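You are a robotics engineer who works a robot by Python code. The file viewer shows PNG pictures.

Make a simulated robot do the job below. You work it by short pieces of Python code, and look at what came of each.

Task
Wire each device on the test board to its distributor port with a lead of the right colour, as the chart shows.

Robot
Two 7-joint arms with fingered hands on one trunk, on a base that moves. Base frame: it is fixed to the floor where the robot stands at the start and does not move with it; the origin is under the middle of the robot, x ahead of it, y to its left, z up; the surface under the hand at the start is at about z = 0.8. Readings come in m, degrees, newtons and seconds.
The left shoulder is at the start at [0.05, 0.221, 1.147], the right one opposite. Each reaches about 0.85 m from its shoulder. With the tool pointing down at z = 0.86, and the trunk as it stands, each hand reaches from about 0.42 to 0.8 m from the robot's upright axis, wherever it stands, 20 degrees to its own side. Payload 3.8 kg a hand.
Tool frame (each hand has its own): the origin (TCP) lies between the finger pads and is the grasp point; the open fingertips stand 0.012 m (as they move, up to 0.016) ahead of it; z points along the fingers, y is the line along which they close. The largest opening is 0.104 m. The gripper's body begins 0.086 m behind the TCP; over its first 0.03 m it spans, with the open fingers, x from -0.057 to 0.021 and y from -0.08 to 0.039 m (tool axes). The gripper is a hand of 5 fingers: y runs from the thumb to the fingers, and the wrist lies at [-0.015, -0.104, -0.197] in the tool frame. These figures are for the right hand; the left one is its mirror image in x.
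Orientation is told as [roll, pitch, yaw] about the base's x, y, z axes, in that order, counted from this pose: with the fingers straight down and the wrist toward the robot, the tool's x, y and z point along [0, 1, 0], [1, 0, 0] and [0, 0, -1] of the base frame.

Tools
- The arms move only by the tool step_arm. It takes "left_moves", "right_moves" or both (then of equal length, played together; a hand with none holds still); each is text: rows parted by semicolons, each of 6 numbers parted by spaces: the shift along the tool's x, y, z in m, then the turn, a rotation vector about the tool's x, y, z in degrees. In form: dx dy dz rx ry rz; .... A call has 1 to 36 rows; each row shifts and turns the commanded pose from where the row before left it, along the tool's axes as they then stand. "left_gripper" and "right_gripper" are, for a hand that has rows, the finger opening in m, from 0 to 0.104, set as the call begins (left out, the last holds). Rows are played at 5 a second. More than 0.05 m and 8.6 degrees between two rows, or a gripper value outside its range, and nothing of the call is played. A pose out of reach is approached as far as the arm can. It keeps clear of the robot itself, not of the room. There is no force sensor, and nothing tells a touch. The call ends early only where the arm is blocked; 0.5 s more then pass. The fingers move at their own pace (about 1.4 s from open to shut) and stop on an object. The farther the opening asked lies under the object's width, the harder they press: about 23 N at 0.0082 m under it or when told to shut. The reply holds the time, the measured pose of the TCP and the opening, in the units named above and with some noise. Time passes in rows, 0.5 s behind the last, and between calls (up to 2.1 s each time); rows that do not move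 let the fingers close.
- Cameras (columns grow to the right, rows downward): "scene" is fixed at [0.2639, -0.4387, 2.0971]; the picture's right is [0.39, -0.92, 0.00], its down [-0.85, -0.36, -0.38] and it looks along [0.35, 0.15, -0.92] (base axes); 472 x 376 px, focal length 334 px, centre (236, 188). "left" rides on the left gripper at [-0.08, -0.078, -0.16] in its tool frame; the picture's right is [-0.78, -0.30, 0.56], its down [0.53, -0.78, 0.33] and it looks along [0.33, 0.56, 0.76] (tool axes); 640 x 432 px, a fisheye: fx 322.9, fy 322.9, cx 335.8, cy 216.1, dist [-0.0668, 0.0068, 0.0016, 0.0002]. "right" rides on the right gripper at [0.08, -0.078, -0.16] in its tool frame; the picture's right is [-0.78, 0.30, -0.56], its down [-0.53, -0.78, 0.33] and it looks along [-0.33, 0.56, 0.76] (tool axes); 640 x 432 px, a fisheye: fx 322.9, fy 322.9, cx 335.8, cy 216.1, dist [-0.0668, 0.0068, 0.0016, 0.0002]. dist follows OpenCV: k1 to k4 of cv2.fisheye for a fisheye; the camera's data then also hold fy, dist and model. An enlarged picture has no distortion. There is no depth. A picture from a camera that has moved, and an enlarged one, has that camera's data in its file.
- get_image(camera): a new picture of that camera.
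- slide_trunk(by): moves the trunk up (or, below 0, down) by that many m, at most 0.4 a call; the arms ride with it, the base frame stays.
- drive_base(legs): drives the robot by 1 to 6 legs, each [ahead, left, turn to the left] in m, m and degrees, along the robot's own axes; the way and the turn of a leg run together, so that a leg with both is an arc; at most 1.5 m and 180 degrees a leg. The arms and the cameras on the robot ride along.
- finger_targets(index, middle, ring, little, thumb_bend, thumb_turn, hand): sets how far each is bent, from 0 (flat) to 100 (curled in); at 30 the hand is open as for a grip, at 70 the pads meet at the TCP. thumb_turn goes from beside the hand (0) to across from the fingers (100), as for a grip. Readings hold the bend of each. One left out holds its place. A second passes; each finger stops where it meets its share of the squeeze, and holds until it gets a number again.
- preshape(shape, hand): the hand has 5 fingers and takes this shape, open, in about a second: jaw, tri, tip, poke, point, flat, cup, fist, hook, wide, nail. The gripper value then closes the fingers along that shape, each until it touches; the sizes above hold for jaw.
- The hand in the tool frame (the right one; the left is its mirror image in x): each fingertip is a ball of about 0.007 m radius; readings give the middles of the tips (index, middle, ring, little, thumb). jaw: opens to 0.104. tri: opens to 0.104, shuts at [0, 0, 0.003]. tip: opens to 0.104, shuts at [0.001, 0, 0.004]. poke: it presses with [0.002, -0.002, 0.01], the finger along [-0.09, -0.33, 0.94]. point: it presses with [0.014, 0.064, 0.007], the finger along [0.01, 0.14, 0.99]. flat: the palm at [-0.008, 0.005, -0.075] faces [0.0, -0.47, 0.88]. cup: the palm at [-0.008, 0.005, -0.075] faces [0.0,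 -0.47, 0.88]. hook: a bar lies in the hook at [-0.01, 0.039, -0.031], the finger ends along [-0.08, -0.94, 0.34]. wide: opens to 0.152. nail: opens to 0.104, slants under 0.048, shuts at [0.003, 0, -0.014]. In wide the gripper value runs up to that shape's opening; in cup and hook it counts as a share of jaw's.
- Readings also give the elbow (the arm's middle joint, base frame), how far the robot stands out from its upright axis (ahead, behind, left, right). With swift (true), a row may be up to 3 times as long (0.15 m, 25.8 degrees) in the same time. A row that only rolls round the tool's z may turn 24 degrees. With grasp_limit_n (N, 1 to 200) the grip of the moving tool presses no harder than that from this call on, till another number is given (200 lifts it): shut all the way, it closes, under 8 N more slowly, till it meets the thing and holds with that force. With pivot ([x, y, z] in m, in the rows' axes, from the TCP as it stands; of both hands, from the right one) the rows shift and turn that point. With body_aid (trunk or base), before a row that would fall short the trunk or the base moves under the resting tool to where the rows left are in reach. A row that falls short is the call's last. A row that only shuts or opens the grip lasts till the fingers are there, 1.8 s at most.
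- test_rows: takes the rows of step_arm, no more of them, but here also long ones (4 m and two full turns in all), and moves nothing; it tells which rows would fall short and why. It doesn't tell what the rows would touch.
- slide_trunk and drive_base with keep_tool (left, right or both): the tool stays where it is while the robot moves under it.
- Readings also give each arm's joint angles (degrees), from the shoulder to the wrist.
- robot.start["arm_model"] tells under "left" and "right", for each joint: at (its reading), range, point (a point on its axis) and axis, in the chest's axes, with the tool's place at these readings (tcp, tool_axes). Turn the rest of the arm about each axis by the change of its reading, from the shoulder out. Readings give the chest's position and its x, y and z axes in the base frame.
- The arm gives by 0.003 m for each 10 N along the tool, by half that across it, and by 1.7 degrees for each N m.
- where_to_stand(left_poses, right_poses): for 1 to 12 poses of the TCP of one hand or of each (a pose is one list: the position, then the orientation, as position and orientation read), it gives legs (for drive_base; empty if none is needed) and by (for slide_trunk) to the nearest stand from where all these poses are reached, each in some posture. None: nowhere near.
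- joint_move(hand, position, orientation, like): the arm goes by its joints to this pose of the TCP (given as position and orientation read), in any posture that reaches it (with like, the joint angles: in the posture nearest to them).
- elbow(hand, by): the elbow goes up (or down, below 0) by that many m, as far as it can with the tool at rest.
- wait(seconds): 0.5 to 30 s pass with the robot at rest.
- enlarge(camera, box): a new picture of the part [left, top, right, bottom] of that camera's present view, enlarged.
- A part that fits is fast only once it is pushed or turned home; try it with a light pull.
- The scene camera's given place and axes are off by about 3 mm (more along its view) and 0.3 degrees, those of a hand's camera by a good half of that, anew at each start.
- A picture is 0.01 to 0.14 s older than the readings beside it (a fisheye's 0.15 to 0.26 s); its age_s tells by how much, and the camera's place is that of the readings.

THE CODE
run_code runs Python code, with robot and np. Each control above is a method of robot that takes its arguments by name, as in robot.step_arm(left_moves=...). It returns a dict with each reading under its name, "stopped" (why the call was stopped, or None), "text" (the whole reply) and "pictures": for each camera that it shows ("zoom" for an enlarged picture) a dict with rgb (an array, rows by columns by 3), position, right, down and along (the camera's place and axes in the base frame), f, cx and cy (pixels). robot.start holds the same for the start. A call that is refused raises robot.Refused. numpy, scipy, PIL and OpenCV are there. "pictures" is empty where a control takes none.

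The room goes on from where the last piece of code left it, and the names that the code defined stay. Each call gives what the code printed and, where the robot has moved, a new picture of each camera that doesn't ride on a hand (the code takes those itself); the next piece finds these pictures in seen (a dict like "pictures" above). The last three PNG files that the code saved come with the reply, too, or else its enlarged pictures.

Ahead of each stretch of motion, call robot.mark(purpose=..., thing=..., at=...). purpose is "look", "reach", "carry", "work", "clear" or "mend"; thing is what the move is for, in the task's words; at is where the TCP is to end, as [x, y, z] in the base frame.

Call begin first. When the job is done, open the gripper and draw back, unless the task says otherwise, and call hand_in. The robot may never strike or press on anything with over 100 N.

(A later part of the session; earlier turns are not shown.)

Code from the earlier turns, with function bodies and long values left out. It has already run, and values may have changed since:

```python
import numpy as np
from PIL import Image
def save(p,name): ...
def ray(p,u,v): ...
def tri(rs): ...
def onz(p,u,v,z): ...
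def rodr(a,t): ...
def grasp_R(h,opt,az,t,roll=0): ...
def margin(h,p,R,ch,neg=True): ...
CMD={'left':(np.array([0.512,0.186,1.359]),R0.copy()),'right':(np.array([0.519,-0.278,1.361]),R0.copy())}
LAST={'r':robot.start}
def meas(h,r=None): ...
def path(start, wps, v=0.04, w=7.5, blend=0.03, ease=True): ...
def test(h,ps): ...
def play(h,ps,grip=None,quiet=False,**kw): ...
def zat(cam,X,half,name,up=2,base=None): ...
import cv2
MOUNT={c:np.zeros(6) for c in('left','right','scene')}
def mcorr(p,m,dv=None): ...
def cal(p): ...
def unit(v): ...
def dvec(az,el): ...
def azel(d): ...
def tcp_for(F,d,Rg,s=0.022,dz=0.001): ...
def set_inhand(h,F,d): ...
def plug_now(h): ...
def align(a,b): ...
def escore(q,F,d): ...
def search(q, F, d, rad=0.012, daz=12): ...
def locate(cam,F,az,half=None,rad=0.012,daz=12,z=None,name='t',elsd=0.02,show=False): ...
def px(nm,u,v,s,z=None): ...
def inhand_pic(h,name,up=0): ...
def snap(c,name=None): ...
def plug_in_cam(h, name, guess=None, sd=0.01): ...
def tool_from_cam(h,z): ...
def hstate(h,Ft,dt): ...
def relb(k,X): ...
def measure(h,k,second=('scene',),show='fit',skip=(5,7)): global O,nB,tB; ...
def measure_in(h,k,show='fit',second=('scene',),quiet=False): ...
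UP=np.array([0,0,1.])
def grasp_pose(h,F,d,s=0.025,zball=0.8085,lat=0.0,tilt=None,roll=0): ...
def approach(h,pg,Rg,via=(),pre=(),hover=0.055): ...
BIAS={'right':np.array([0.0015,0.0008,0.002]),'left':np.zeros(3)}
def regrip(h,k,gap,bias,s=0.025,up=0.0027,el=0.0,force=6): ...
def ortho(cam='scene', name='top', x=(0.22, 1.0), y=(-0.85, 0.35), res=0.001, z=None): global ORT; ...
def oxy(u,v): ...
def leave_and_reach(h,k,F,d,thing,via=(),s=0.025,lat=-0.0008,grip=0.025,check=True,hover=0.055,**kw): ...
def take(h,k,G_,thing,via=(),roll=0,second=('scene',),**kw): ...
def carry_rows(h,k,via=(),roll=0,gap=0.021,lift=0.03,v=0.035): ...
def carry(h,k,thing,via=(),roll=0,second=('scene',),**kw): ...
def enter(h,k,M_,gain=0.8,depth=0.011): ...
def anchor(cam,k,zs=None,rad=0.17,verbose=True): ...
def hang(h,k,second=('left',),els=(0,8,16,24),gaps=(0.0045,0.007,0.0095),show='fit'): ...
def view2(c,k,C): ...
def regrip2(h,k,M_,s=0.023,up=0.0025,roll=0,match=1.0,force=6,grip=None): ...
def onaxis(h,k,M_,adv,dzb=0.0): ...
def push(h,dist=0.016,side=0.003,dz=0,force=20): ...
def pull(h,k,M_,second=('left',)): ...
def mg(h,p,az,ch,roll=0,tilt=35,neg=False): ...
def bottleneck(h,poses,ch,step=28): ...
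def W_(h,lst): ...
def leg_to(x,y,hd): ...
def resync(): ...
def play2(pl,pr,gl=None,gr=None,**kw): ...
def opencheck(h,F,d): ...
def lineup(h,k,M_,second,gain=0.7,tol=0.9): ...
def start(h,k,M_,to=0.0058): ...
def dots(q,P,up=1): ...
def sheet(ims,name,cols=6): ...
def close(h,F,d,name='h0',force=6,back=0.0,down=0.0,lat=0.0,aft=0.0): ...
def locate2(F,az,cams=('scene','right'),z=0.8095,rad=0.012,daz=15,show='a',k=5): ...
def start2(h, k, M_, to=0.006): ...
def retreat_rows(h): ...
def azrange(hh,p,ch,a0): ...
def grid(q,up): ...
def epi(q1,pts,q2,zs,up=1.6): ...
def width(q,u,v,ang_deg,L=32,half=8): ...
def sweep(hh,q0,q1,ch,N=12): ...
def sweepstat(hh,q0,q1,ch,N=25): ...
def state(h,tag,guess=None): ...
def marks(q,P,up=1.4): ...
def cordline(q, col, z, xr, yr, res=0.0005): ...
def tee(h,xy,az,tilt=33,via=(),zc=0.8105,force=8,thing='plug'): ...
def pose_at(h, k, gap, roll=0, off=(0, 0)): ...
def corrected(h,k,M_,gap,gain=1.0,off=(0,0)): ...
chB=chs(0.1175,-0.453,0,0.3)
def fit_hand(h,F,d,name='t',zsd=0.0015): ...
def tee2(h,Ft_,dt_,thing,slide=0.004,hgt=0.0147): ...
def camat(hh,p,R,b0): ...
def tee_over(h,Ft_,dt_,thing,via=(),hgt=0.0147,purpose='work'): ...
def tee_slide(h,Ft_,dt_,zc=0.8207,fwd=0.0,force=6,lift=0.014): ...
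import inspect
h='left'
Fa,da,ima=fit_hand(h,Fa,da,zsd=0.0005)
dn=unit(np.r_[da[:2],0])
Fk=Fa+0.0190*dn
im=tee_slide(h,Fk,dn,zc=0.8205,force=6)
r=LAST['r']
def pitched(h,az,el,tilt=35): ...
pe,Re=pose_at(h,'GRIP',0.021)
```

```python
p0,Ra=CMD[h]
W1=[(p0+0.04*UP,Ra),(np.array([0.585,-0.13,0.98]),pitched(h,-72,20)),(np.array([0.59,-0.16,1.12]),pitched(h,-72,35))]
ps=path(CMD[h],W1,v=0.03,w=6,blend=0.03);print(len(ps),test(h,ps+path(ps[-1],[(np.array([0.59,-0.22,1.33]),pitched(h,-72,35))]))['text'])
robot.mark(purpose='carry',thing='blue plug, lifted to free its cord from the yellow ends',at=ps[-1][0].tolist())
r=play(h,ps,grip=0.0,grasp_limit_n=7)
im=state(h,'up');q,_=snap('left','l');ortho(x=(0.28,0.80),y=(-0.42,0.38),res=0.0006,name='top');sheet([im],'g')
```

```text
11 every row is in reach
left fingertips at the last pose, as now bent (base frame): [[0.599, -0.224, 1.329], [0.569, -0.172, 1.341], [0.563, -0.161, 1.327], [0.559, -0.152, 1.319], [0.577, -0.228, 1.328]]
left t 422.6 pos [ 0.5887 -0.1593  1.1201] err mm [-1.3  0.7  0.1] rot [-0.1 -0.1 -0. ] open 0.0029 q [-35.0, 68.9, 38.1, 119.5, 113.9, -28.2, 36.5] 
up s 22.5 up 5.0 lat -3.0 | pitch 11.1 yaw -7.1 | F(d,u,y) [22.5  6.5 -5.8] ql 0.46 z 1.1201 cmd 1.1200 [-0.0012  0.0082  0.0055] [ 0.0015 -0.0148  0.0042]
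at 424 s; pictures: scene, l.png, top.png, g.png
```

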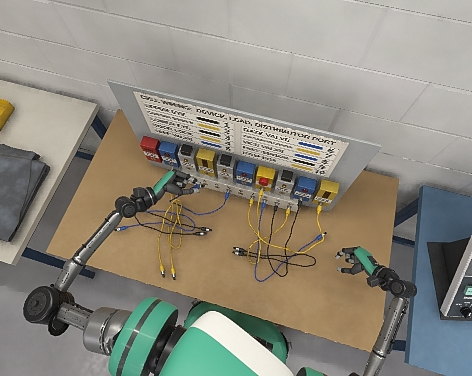

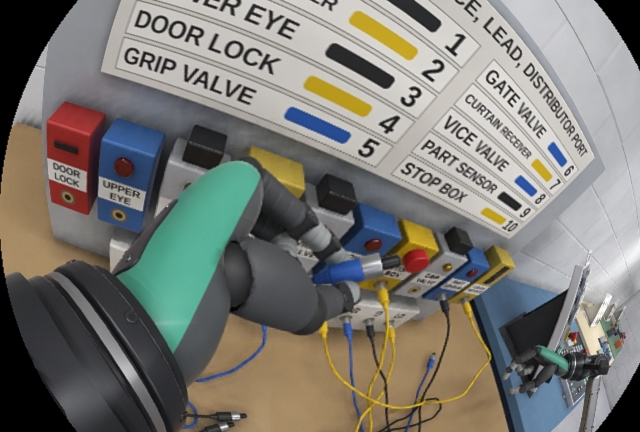

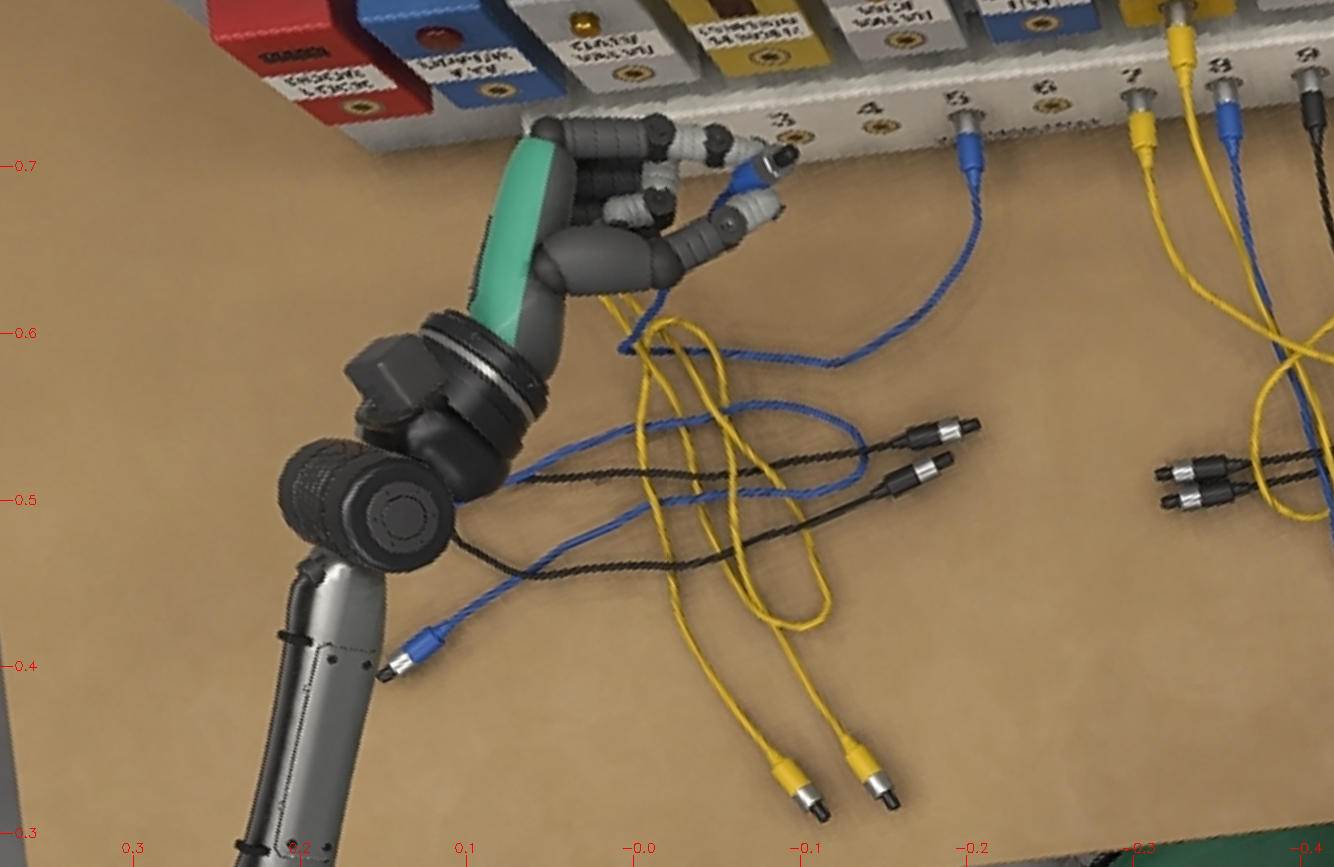

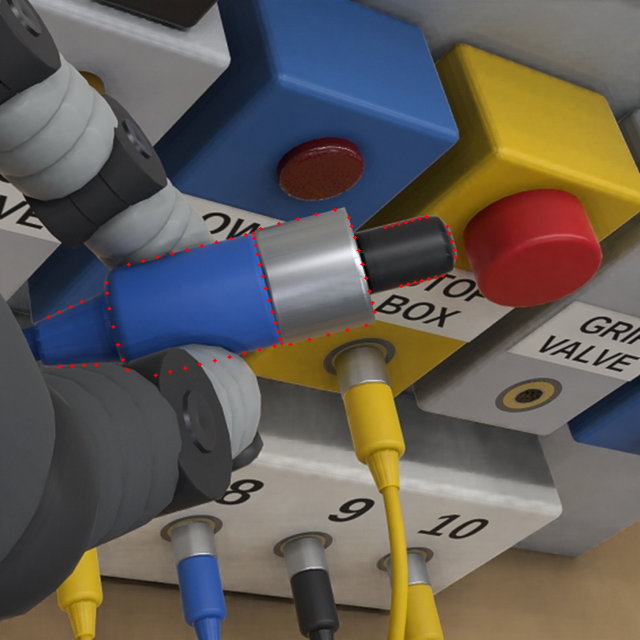

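```python
z1=zat('right',np.array([0.58,-0.03,0.86]),80,'a',0);save(z1,'a.png')
z2=zat('scene',np.array([0.58,0.0,0.82]),45,'b',0);save(z2,'b.png')
z3=zat('left',np.array([0.56,-0.05,0.82]),130,'c',0);save(z3,'c.png')
```

```text
at 426 s; pictures: a.png, b.png, c.png
```

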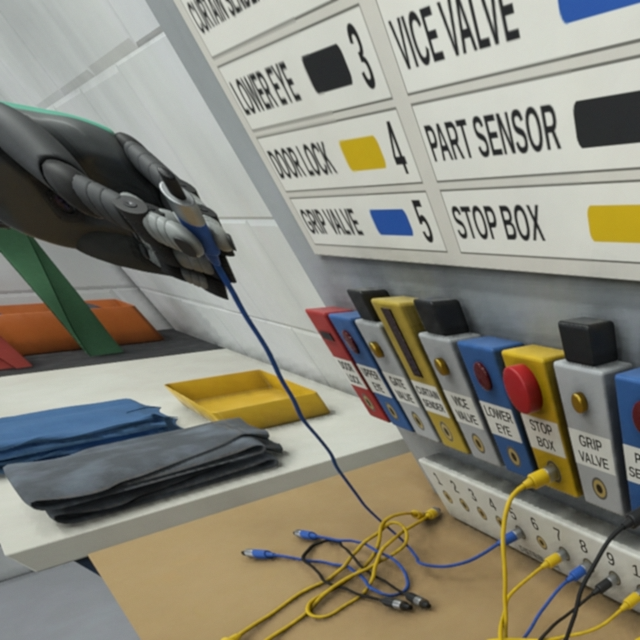

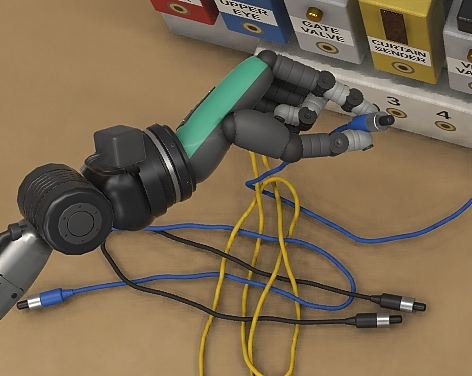

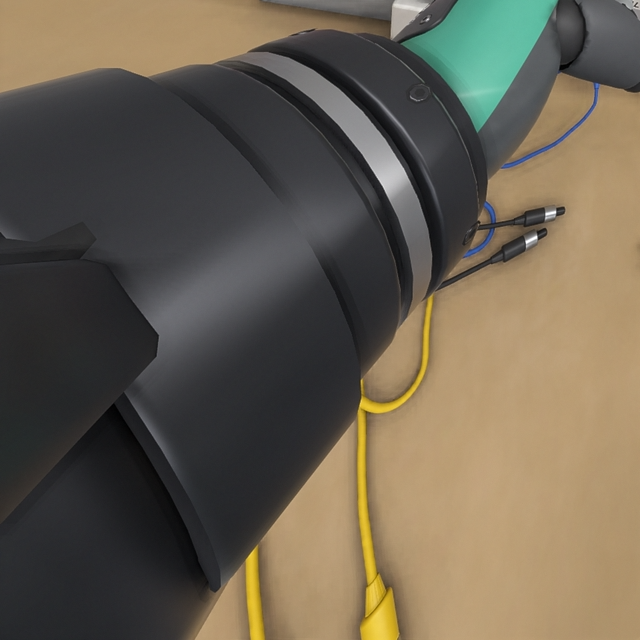

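```python
z1=zat('right',np.array([0.60,0.0,0.83]),30,'a',0);Image.fromarray(z1['rgb']).resize((1000,1000),Image.BICUBIC).save('a.png')
im=state(h,'up')
```

```text
up s 23.0 up 5.7 lat -2.4 | pitch 12.5 yaw -9.1 | F(d,u,y) [22.4  7.8 -6. ] ql 0.46 z 1.1201 cmd 1.1200 [-0.0012  0.0082  0.0055] [ 0.0015 -0.0148  0.0042]
at 426 s; pictures: a.png
```

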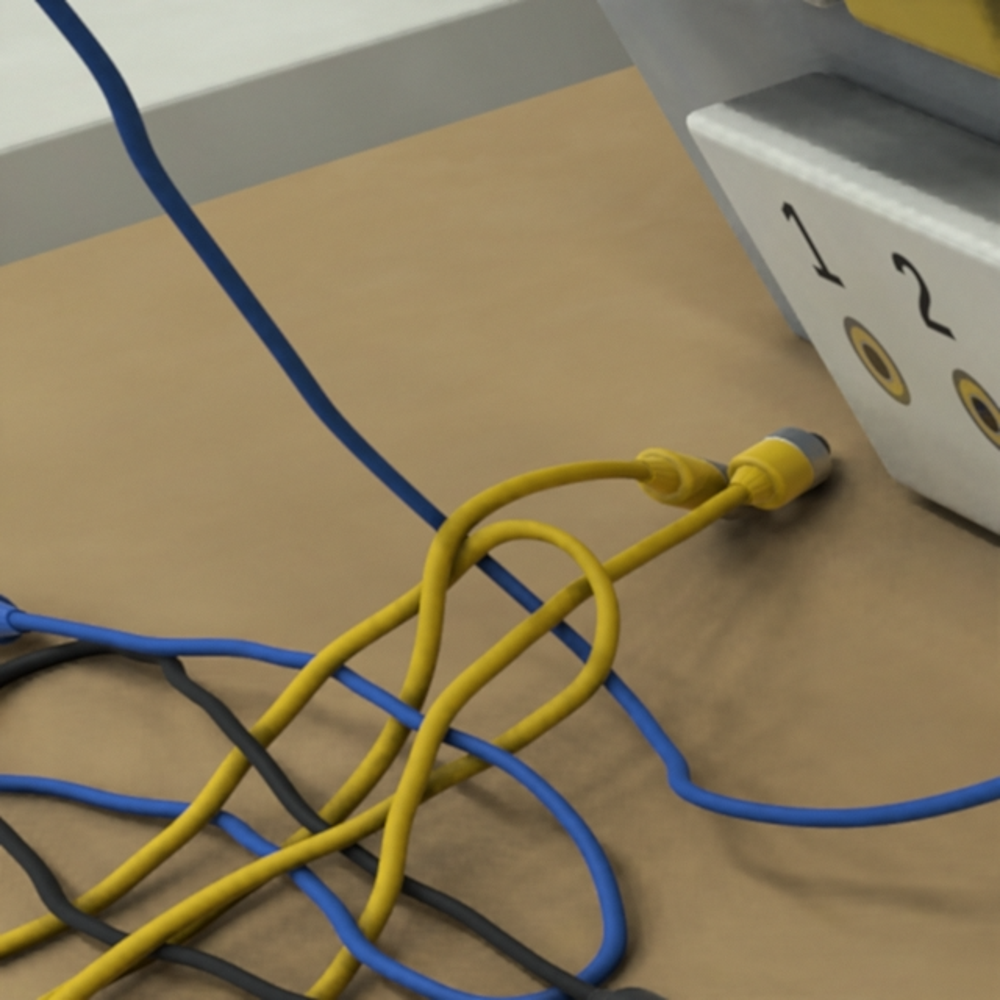

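```python
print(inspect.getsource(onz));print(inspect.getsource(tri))
q1=mcorr(z1,MOUNT['right'],anchor('right',2,[z1],rad=0.3));s_=z1['rgb'].shape[0]/1000
for nm,uv,z in[('p1 ring',(805,452),0.81),('p1 ring',(805,452),0.825),('p1 tail',(742,492),0.812),('p1 tail',(742,492),0.825),('p2 ring',(735,482),0.81),('p2 tail',(648,470),0.83),('distr corner',(893,478),0.802)]:
    print(nm,z,onz(q1,np.array(uv)*s_,z))
z2=zat('scene',np.array([0.60,0.0,0.83]),20,'b',0);Image.fromarray(z2['rgb']).resize((944,int(944*z2['rgb'].shape[0]/z2['rgb'].shape[1])),Image.BICUBIC).save('b.png')
for p in [(0.60,0.30,0.84),(0.67,0.30,0.83),(0.70,0.28,0.83),(0.68,0.28,0.88)]:
    print(p,[(az,int(mg(h,p,az,chB))) for az in(-100,-70,-40,-10,20,50,80)])
```

```text
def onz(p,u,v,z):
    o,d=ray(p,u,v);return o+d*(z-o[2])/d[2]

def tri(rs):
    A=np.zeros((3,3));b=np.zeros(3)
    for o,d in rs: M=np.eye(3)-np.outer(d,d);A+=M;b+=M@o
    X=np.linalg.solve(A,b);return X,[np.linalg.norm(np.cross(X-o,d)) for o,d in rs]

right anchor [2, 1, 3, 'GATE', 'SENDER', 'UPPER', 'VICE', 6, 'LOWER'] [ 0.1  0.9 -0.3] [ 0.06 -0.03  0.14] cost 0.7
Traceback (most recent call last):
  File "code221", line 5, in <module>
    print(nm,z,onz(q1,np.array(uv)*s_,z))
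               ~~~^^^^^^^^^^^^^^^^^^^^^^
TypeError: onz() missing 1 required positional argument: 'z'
at 426 s; pictures: 1785_zoom.png, 1786_zoom.png
```

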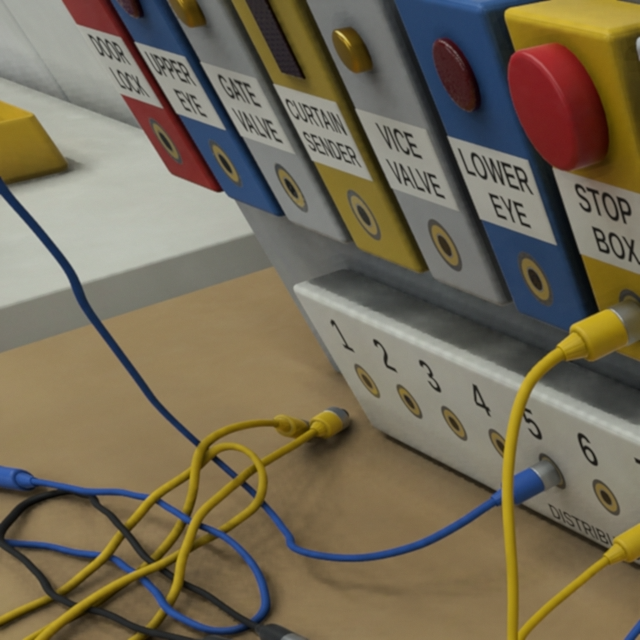

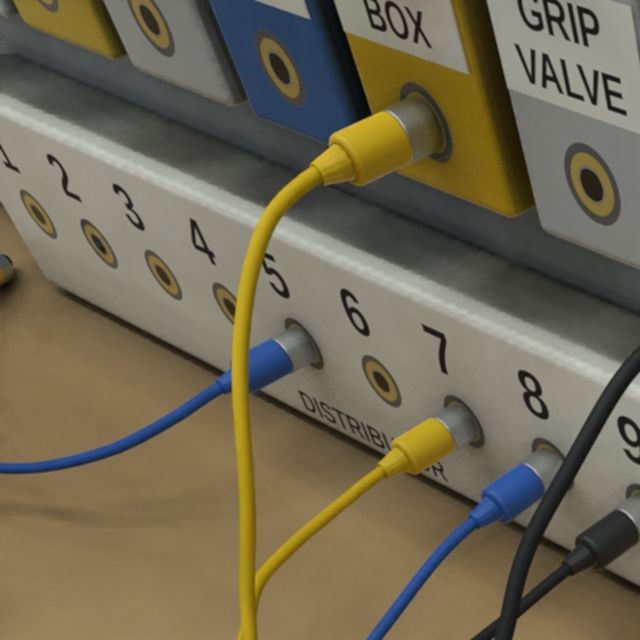

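```python
for nm,uv,z in[('p1 ring',(805,452),0.81),('p1 ring',(805,452),0.825),('p1 tail',(742,492),0.812),('p1 tail',(742,492),0.825),('p2 ring',(735,482),0.81),('p2 tail',(648,470),0.83),('distr corner',(893,478),0.802)]:
    print(nm,z,onz(q1,uv[0]*s_,uv[1]*s_,z))
z2=zat('scene',np.array([0.60,0.0,0.83]),20,'b',0);Image.fromarray(z2['rgb']).resize((944,int(944*z2['rgb'].shape[0]/z2['rgb'].shape[1])),Image.BICUBIC).save('b.png')
for p in [(0.60,0.30,0.84),(0.67,0.30,0.83),(0.70,0.28,0.83),(0.68,0.28,0.88)]:
    print(p,[(az,int(mg(h,p,az,chB))) for az in(-100,-70,-40,-10,20,50,80)])
```

```text
p1 ring 0.81 [0.6748 0.0608 0.81  ]
p1 ring 0.825 [0.6676 0.0233 0.825 ]
p1 tail 0.812 [0.6513 0.0457 0.812 ]
p1 tail 0.825 [0.646  0.0136 0.825 ]
p2 ring 0.81 [0.6532 0.0579 0.81  ]
p2 tail 0.83 [0.6316 0.0319 0.83  ]
distr corner 0.802 [0.6897 0.0462 0.802 ]
(0.6, 0.3, 0.84) [(-100, -1), (-70, -1), (-40, -1), (-10, 28), (20, 33), (50, -1), (80, -1)]
(0.67, 0.3, 0.83) [(-100, -1), (-70, -1), (-40, -1), (-10, -1), (20, -1), (50, -1), (80, -1)]
(0.7, 0.28, 0.83) [(-100, -1), (-70, -1), (-40, -1), (-10, -1), (20, -1), (50, -1), (80, -1)]
(0.68, 0.28, 0.88) [(-100, -1), (-70, -1), (-40, -1), (-10, 11), (20, 8), (50, -1), (80, -1)]
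at 426 s; pictures: b.png
```

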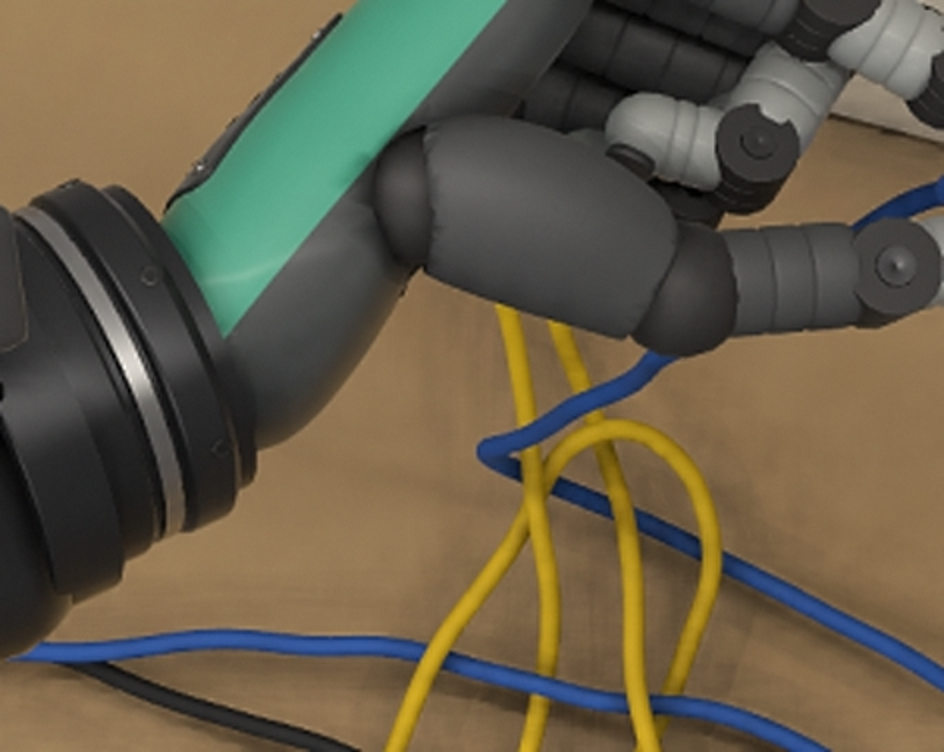

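```python
for p in [(0.60,-0.05,1.16),(0.61,0.06,1.19),(0.645,0.17,1.25)]:
    print(p)
    for el in(30,45,60):print('  el',el,[(az,int(margin(h,np.array(p),pitched(h,az,el),chB)[0]),int(margin(h,np.array(p),pitched(h,az,el),chB,False)[0])) for az in(-60,-30,0,20,40,60)])
W2=[(np.array([0.60,-0.04,1.16]),pitched(h,-45,50)),(np.array([0.615,0.07,1.19]),pitched(h,-10,58)),(np.array([0.64,0.15,1.225]),pitched(h,20,62))]
ps=path(CMD[h],W2,v=0.03,w=7,blend=0.04);print(len(ps),test(h,ps)['text'])
```

```text
(0.6, -0.05, 1.16)
  el 30 [(-60, 32, 32), (-30, 11, 11), (0, 6, 6), (20, 14, 14), (40, 17, 17), (60, 9, 9)]
  el 45 [(-60, 34, 34), (-30, 11, 11), (0, 5, 5), (20, 12, 12), (40, 23, 23), (60, 14, 14)]
  el 60 [(-60, 36, 36), (-30, 14, 14), (0, 8, 8), (20, 16, 16), (40, 25, 27), (60, 18, 18)]
(0.61, 0.06, 1.19)
  el 30 [(-60, 54, 54), (-30, 30, 30), (0, 18, 18), (20, 22, 22), (40, 24, 24), (60, 19, 19)]
  el 45 [(-60, 54, 54), (-30, 29, 29), (0, 16, 16), (20, 19, 19), (40, 31, 31), (60, 23, 23)]
  el 60 [(-60, 53, 53), (-30, 31, 31), (0, 18, 18), (20, 21, 21), (40, 30, 32), (60, 23, 27)]
(0.645, 0.17, 1.25)
  el 30 [(-60, 22, 22), (-30, 61, 61), (0, 43, 43), (20, 38, 38), (40, 34, 34), (60, 29, 29)]
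  el 45 [(-60, 21, 21), (-30, 58, 58), (0, 39, 39), (20, 39, 39), (40, 40, 40), (60, 33, 33)]
  el 60 [(-60, 23, 23), (-30, 58, 58), (0, 39, 39), (20, 39, 39), (40, 36, 43), (60, 22, 36)]
15 every row is in reach
left fingertips at the last pose, as now bent (base frame): [[0.641, 0.159, 1.229], [0.587, 0.128, 1.211], [0.583, 0.124, 1.193], [0.58, 0.122, 1.181], [0.647, 0.138, 1.226]]
at 426 s; pictures: scene
```

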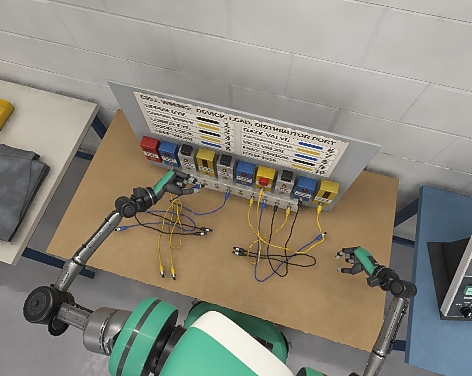

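```python
W2=[(np.array([0.60,-0.04,1.145]),pitched(h,-45,62)),(np.array([0.615,0.07,1.17]),pitched(h,-5,68)),(np.array([0.645,0.16,1.215]),pitched(h,32,65))]
ps=path(CMD[h],W2,v=0.03,w=7.5,blend=0.04);tx=test(h,ps)['text'];print(len(ps),tx)
if tx.startswith('every'):
    robot.mark(purpose='carry',thing='blue plug, lifted to free its cord from the yellow ends',at=ps[-1][0].tolist())
    r=play(h,ps)
    im=state(h,'up');z1=zat('right',np.array([0.61,0.0,0.90]),50,'a',0);z2=zat('scene',np.array([0.56,-0.02,0.84]),45,'b',0)
    sheet([cv2.resize(z1['rgb'],(800,800)),cv2.resize(z2['rgb'],(1004,800))],'a',2) if False else None
    Image.fromarray(np.hstack([cv2.resize(z1['rgb'],(800,800),interpolation=cv2.INTER_CUBIC),cv2.resize(z2['rgb'],(1004,800),interpolation=cv2.INTER_CUBIC)])).save('a.png');sheet([im],'g')
```

```text
17 every row is in reach
left fingertips at the last pose, as now bent (base frame): [[0.644, 0.169, 1.219], [0.599, 0.128, 1.198], [0.596, 0.124, 1.18], [0.594, 0.122, 1.168], [0.654, 0.149, 1.216]]
left t 430.2 pos [0.6453 0.159  1.2162] err mm [ 0.3 -1.   1.2] rot [ 0.1  0.2 -0.2] open 0.0031 q [22.4, 61.2, -11.1, 100.1, 148.0, 81.9, -6.8] 
up s 22.9 up 5.4 lat -3.0 | pitch 10.5 yaw -1.5 | F(d,u,y) [23.5  6.8 -3.6] ql 0.52 z 1.2162 cmd 1.2150 [-0.002   0.0081  0.0034] [-0.0013 -0.0138  0.0043]
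at 432 s; pictures: scene, a.png, g.png
```

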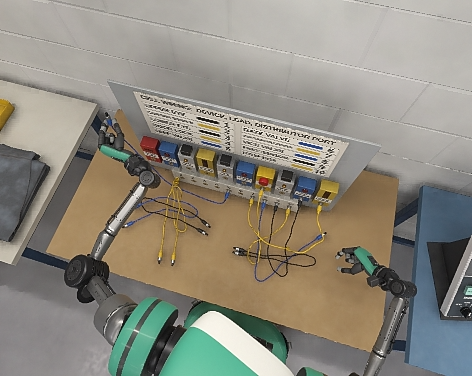

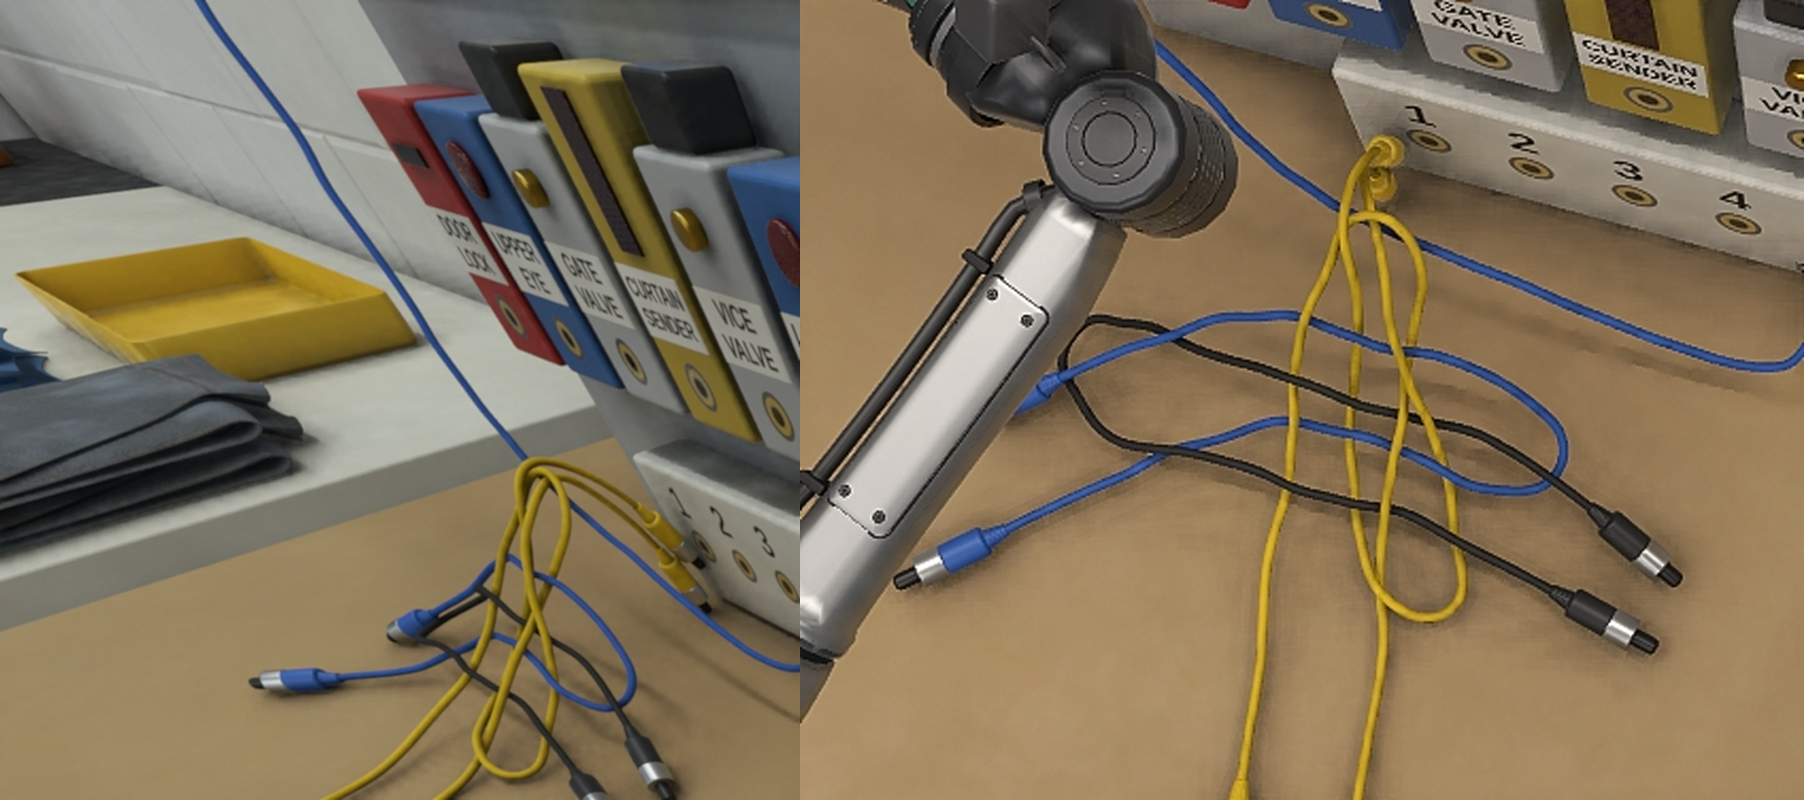

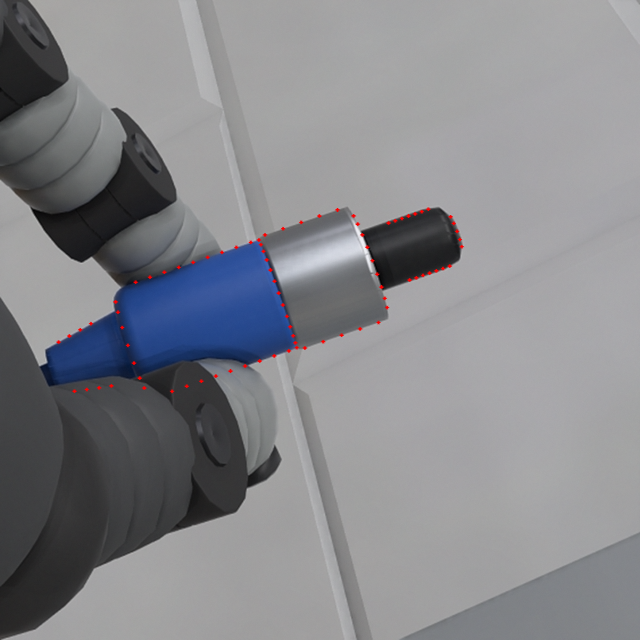

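```python
C=np.array([0.50,-0.08,0.82])
za=zat('scene',C,30,'a',0);qa=cal(za)
zb=zat('right',C,42,'b',0);qb=mcorr(zb,MOUNT['right'],anchor('right',2,[zb],rad=0.3))
A_=cv2.resize(qa['rgb'],None,fx=2.2,fy=2.2,interpolation=cv2.INTER_CUBIC);B_=cv2.resize(qb['rgb'],None,fx=1.5,fy=1.5,interpolation=cv2.INTER_CUBIC)
Image.fromarray(A_).save('a.png');Image.fromarray(B_).save('b.png');print(A_.shape,B_.shape)
ortho(x=(0.24,0.76),y=(-0.42,0.25),res=0.0006,name='top')
```

```text
right anchor [2, 3, 'GATE', 'SENDER', 'UPPER', 'VICE', 'DOOR', 6, 'LOWER'] [ 0.   1.  -0.5] [ 0.07 -0.05  0.13] cost 0.6
(827, 1038, 3) (960, 960, 3)
at 432 s; pictures: a.png, b.png, top.png
```

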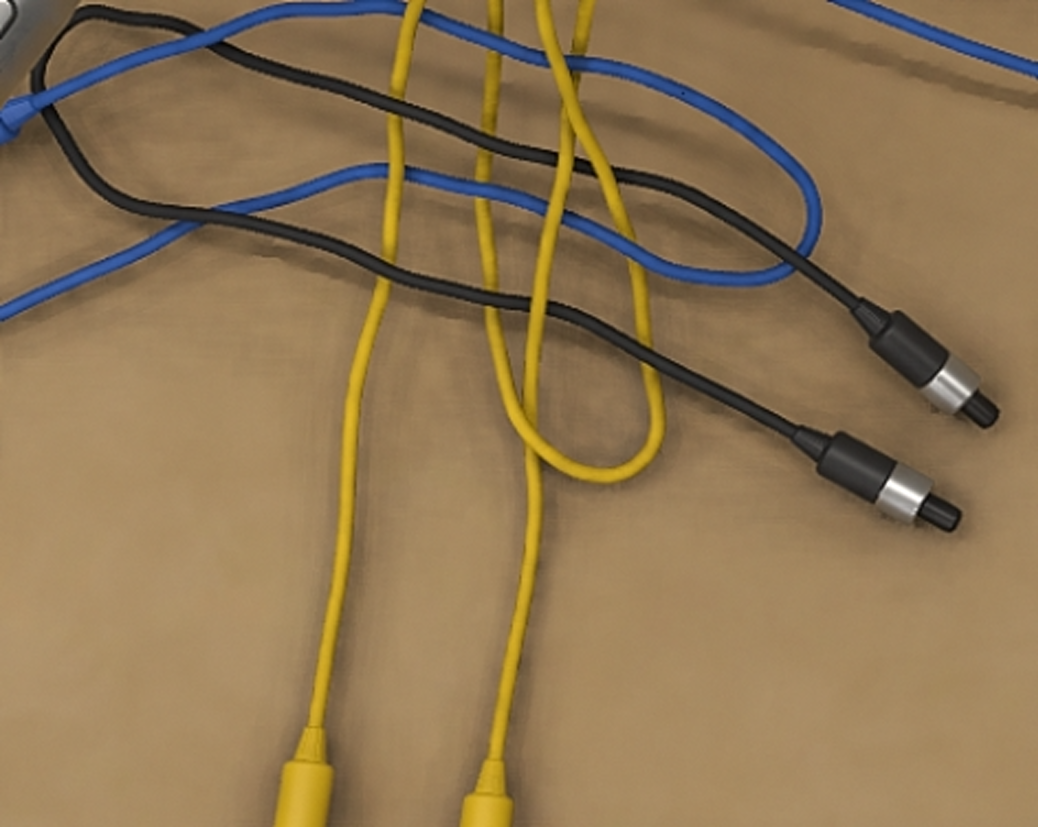

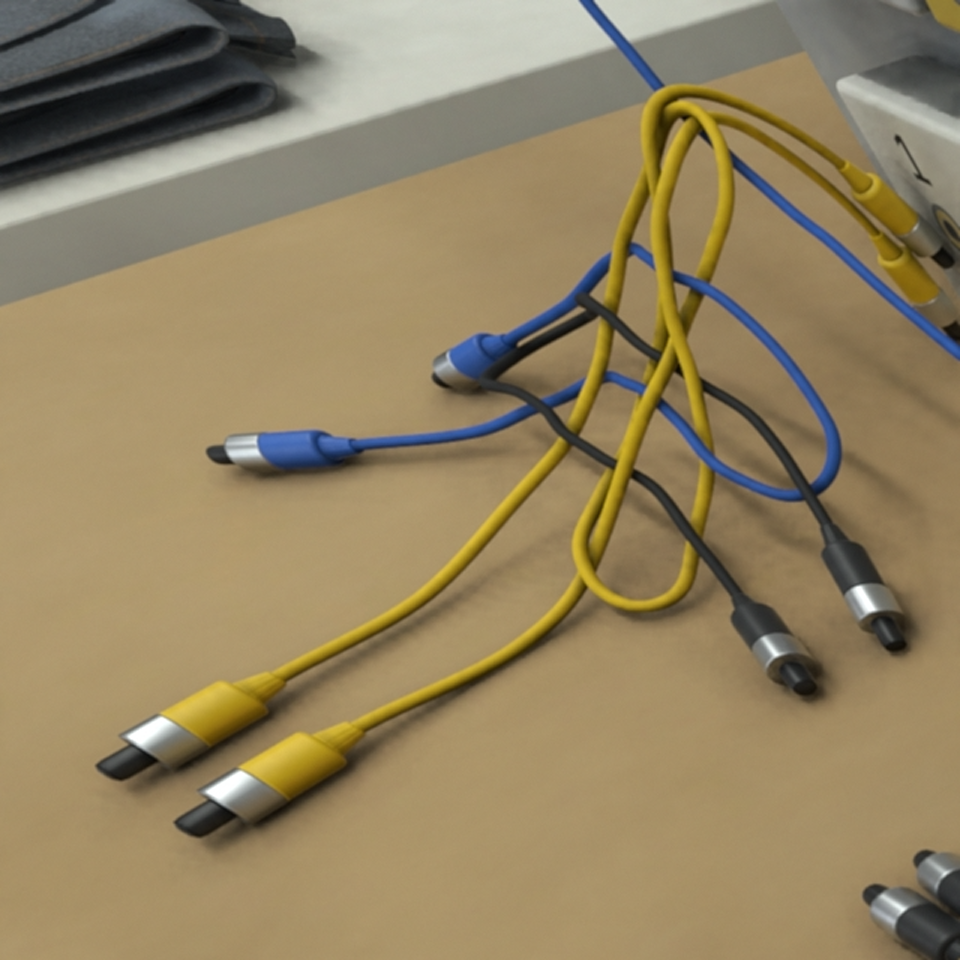

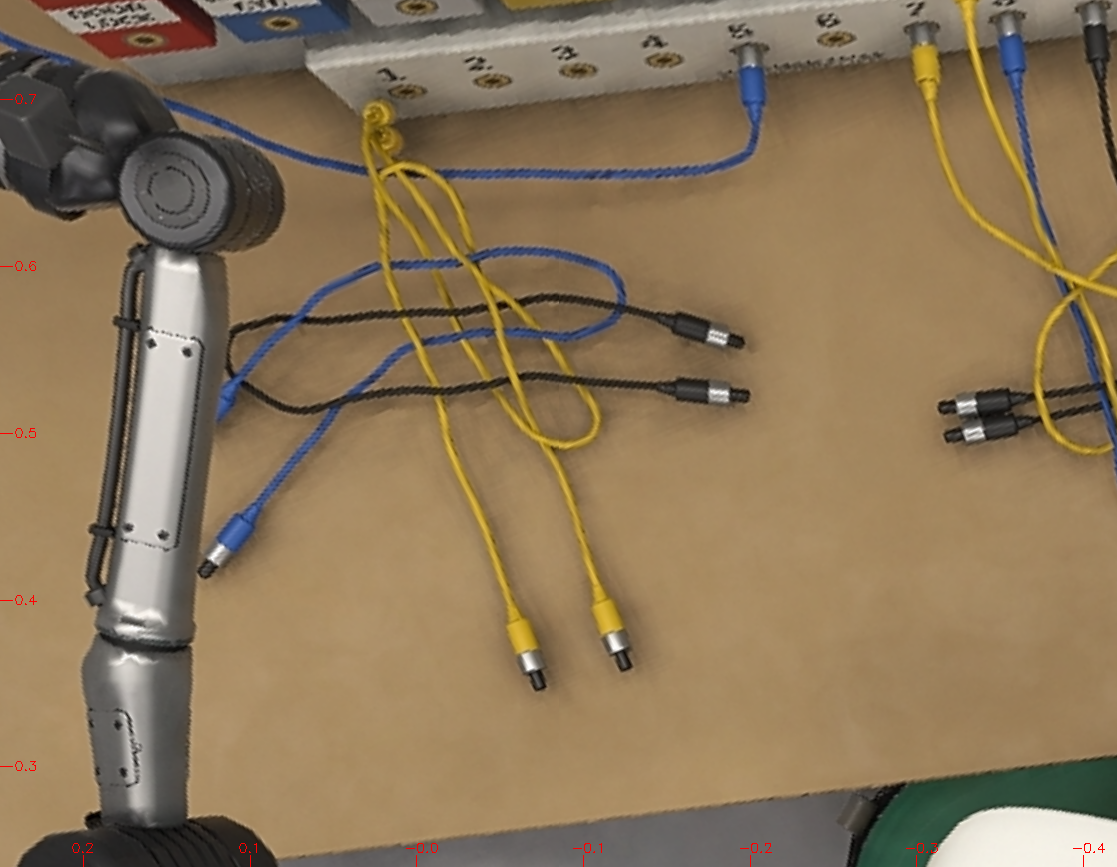

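```python
def T(a,b):return tri([ray(qa,a[0]/2.2,a[1]/2.2),ray(qb,b[0]/1.5,b[1]/1.5)])
for nm,a,b in[('tip',(612,476),(640,606)),('tip r',(645,455),(680,592)),('S1xy2R',(530,435),(586,572)),('S2xk1b',(646,350),(698,542)),('y2Rxk1b',(540,305),(625,468)),('k1b tail',(795,433),(738,597)),('y2R tail',(493,760),(358,728)),('S2xb2',(566,64),(668,272))]:
    X,e=T(a,b);print(nm,np.round(X,4),np.round(e,4))
zs=cal(zat('scene',np.array([0.63,-0.01,0.9]),14,'t',0));Image.fromarray(marks(zs,[onz(qb,675/1.5,105/1.5,z) for z in(0.88,0.89,0.90,0.91,0.92)],2)).save('a.png');print([np.round(onz(qb,675/1.5,105/1.5,z),3) for z in(0.88,0.89,0.90,0.91,0.92)])
def pegR(yaw,fw,side=0):
    y0=np.array([np.cos(np.radians(yaw)),np.sin(np.radians(yaw)),0]);z0=np.array([0,0,-1.]);x0=np.cross(y0,z0);R=np.c_[x0,y0,z0]
    return R@rodr([1,0,0],np.radians(-fw))@rodr([0,1,0],np.radians(side))
print(pegR(45,20))
for p in[(0.494,-0.097,0.812),(0.41,-0.19,0.815)]:
    for fw in(0,15,30):print(p,fw,[(yaw,side,int(margin('right',np.array(p),pegR(yaw,fw,side),chB)[0])) for yaw in(30,45,60) for side in(-20,0,20)])
r=LAST['r'];print(r['right_joint angles'],r['right_shape'],r['chest position'],CMD['right'],meas('right'))
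```

```text
tip [ 0.4973 -0.1007  0.8052] [0.0013 0.0013]
tip r [ 0.5086 -0.1067  0.8067] [0.0036 0.0036]
S1xy2R [ 0.4943 -0.076   0.8125] [0.0019 0.0019]
S2xk1b [ 0.5298 -0.0965  0.817 ] [0.0014 0.0014]
y2Rxk1b [ 0.527  -0.0675  0.8366] [0.0003 0.0003]
k1b tail [ 0.5257 -0.1472  0.8187] [0.0001 0.0001]
y2R tail [ 0.4086 -0.1079  0.8088] [0.0001 0.0001]
S2xb2 [ 0.5822 -0.0569  0.8871] [0.0005 0.0005]
[array([0.642, 0.126, 0.88 ]), array([0.637, 0.091, 0.89 ]), array([0.632, 0.056, 0.9  ]), array([0.627, 0.021, 0.91 ]), array([ 0.623, -0.013,  0.92 ])]
[[-0.7071  0.6645  0.2418]
 [ 0.7071  0.6645  0.2418]
 [ 0.      0.342  -0.9397]]
(0.494, -0.097, 0.812) 0 [(30, -20, -1), (30, 0, -1), (30, 20, -1), (45, -20, -1), (45, 0, -1), (45, 20, -1), (60, -20, -1), (60, 0, -1), (60, 20, -1)]
(0.494, -0.097, 0.812) 15 [(30, -20, -1), (30, 0, -1), (30, 20, 4), (45, -20, -1), (45, 0, -1), (45, 20, 5), (60, -20, -1), (60, 0, 2), (60, 20, 2)]
(0.494, -0.097, 0.812) 30 [(30, -20, -1), (30, 0, -1), (30, 20, 7), (45, -20, -1), (45, 0, 4), (45, 20, 10), (60, -20, 2), (60, 0, 8), (60, 20, 7)]
(0.41, -0.19, 0.815) 0 [(30, -20, -1), (30, 0, 11), (30, 20, 22), (45, -20, 5), (45, 0, 15), (45, 20, 23), (60, -20, 10), (60, 0, 17), (60, 20, 22)]
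(0.41, -0.19, 0.815) 15 [(30, -20, 3), (30, 0, 15), (30, 20, 26), (45, -20, 11), (45, 0, 21), (45, 20, 29), (60, -20, 18), (60, 0, 25), (60, 20, 29)]
(0.41, -0.19, 0.815) 30 [(30, -20, 6), (30, 0, 19), (30, 20, 29), (45, -20, 16), (45, 0, 26), (45, 20, 33), (60, -20, 24), (60, 0, 31), (60, 20, 33)]
[14.9, 32.7, 5.0, 100.8, 74.8, -84.8, -3.8] tip [0.1074, -0.4529, 1.2337] (array([ 0.58, -0.68,  0.95]), array([[-0.3462,  0.9063, -0.2424],
       [ 0.7424,  0.4226,  0.5198],
       [ 0.5736,  0.    , -0.8192]])) (array([ 0.5804, -0.6795,  0.9509]), array([[-0.3454,  0.9078, -0.238 ],
       [ 0.7428,  0.4194,  0.5219],
       [ 0.5736,  0.0035, -0.8191]]))
at 432 s; pictures: a.png
```

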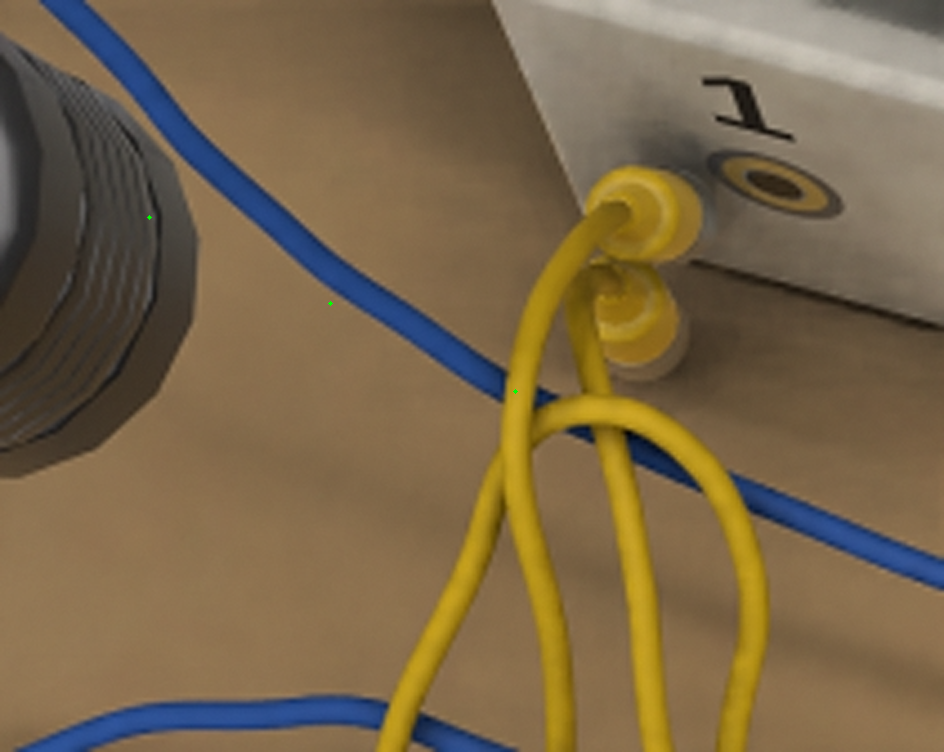

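```python
thumb=np.array([0,-0.008,0.003])
for yaw,fw,side in[(50,20,15),(50,25,20),(50,28,22)]:
    Rp=pegR(yaw,fw,side);pg=np.array([0.508,-0.093,0.8075])-Rp@thumb-BIAS['right']
    ps=path(CMD['right'],[(np.array([0.49,-0.42,0.97]),pegR(40,15,28)),(pg+[-0.03,-0.035,0.075],Rp),(pg+[-0.002,-0.002,0.03],Rp)],v=0.04,blend=0.03)+[(pg+0.012*UP,Rp),(pg+0.003*UP,Rp),(pg,Rp)]
    print(yaw,fw,side,pg,len(ps),margin('right',pg,Rp,chB),test('right',ps)['text'])
```

```text
50 20 15 [ 0.5098 -0.0905  0.812 ] 21 (np.float64(3.6375891348295966), array([ 51.1691, -19.3624, -89.2706,  47.8123,  25.4663, -18.3576,  44.0613])) every row is in reach
right fingertips at the last pose, as now bent (base frame): [[0.522, -0.075, 0.815], [0.513, -0.118, 0.852], [0.525, -0.133, 0.855], [0.534, -0.143, 0.857], [0.498, -0.104, 0.803]]
50 25 20 [ 0.5097 -0.091   0.8124] 20 (np.float64(5.744203617962825), array([ 50.2683, -17.2558, -90.0845,  47.1546,  27.8996,  -8.6181,  43.1518])) every row is in reach
right fingertips at the last pose, as now bent (base frame): [[0.521, -0.076, 0.818], [0.515, -0.123, 0.849], [0.527, -0.138, 0.85], [0.536, -0.147, 0.851], [0.499, -0.103, 0.802]]
50 28 22 [ 0.5096 -0.0913  0.8127] 20 (np.float64(6.387309710188163), array([ 49.5427, -16.6127, -90.4433,  46.1998,  26.3423,  -3.3573,  44.6196])) every row is in reach
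right fingertips at the last pose, as now bent (base frame): [[0.521, -0.076, 0.819], [0.515, -0.125, 0.847], [0.527, -0.14, 0.847], [0.537, -0.15, 0.848], [0.499, -0.103, 0.801]]
at 432 s; pictures: scene
```

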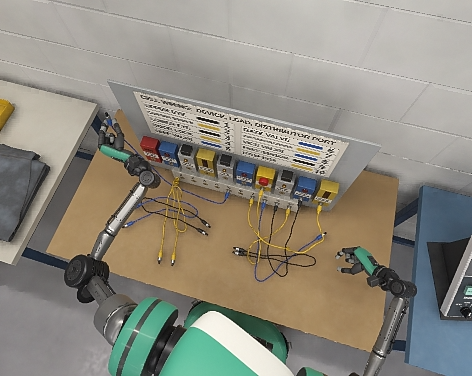

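```python
Rp=pegR(50,20,15);pg=np.array([0.508,-0.093,0.8075])-Rp@thumb-BIAS['right']
ps=path(CMD['right'],[(np.array([0.49,-0.42,0.97]),pegR(40,15,28)),(pg+[-0.035,-0.035,0.07],Rp),(pg+[-0.010,-0.007,0.025],Rp)],v=0.04,blend=0.03)
robot.mark(purpose='reach',thing='rear loop of the yellow lead, to hold it back',at=pg.tolist())
r=play('right',ps,grip=0.0,grasp_limit_n=10);print(r['right_fingertips'],r['left_position'],r['chest position'])
q,_=snap('right','l')
p,R=meas('right');f=np.array(r['right_fingertips']);print([np.round(p+R@x,4) for x in f])
za=zat('scene',C,30,'a',0);qa=cal(za);Image.fromarray(marks(qa,[[0.508,-0.093,0.803],[0.497,-0.1,0.805]],2.2)).save('a.png')
zb=cal(zat('right',np.array([0.508,-0.093,0.81]),70,'b',0));Image.fromarray(marks(zb,[[0.508,-0.093,0.803],[0.497,-0.1,0.805]],1.3)).save('b.png')
```

```text
right t 435.8 pos [ 0.5023 -0.0988  0.8382] err mm [ 2.5 -1.3  1.2] rot [-0.2  0.1  0.3] open 0.0001 q [46.7, -14.6, -81.0, 59.9, 22.3, -27.0, 37.9] 
[[0.0022, 0.0064, 0.004], [-0.0077, -0.0027, -0.0584], [-0.0244, -0.0051, -0.0652], [-0.0375, -0.0056, -0.07], [-0.0009, -0.0045, 0.0027]] [0.6454, 0.1588, 1.2164] [0.1074, -0.4531, 1.234]
[array([ 0.5044, -0.0913,  0.8373]), array([ 0.5063, -0.1293,  0.8885]), array([ 0.5181, -0.1431,  0.8898]), array([ 0.5282, -0.1527,  0.8908]), array([ 0.5003, -0.1014,  0.834 ])]
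at 437 s; pictures: scene, l.png, a.png, b.png
```

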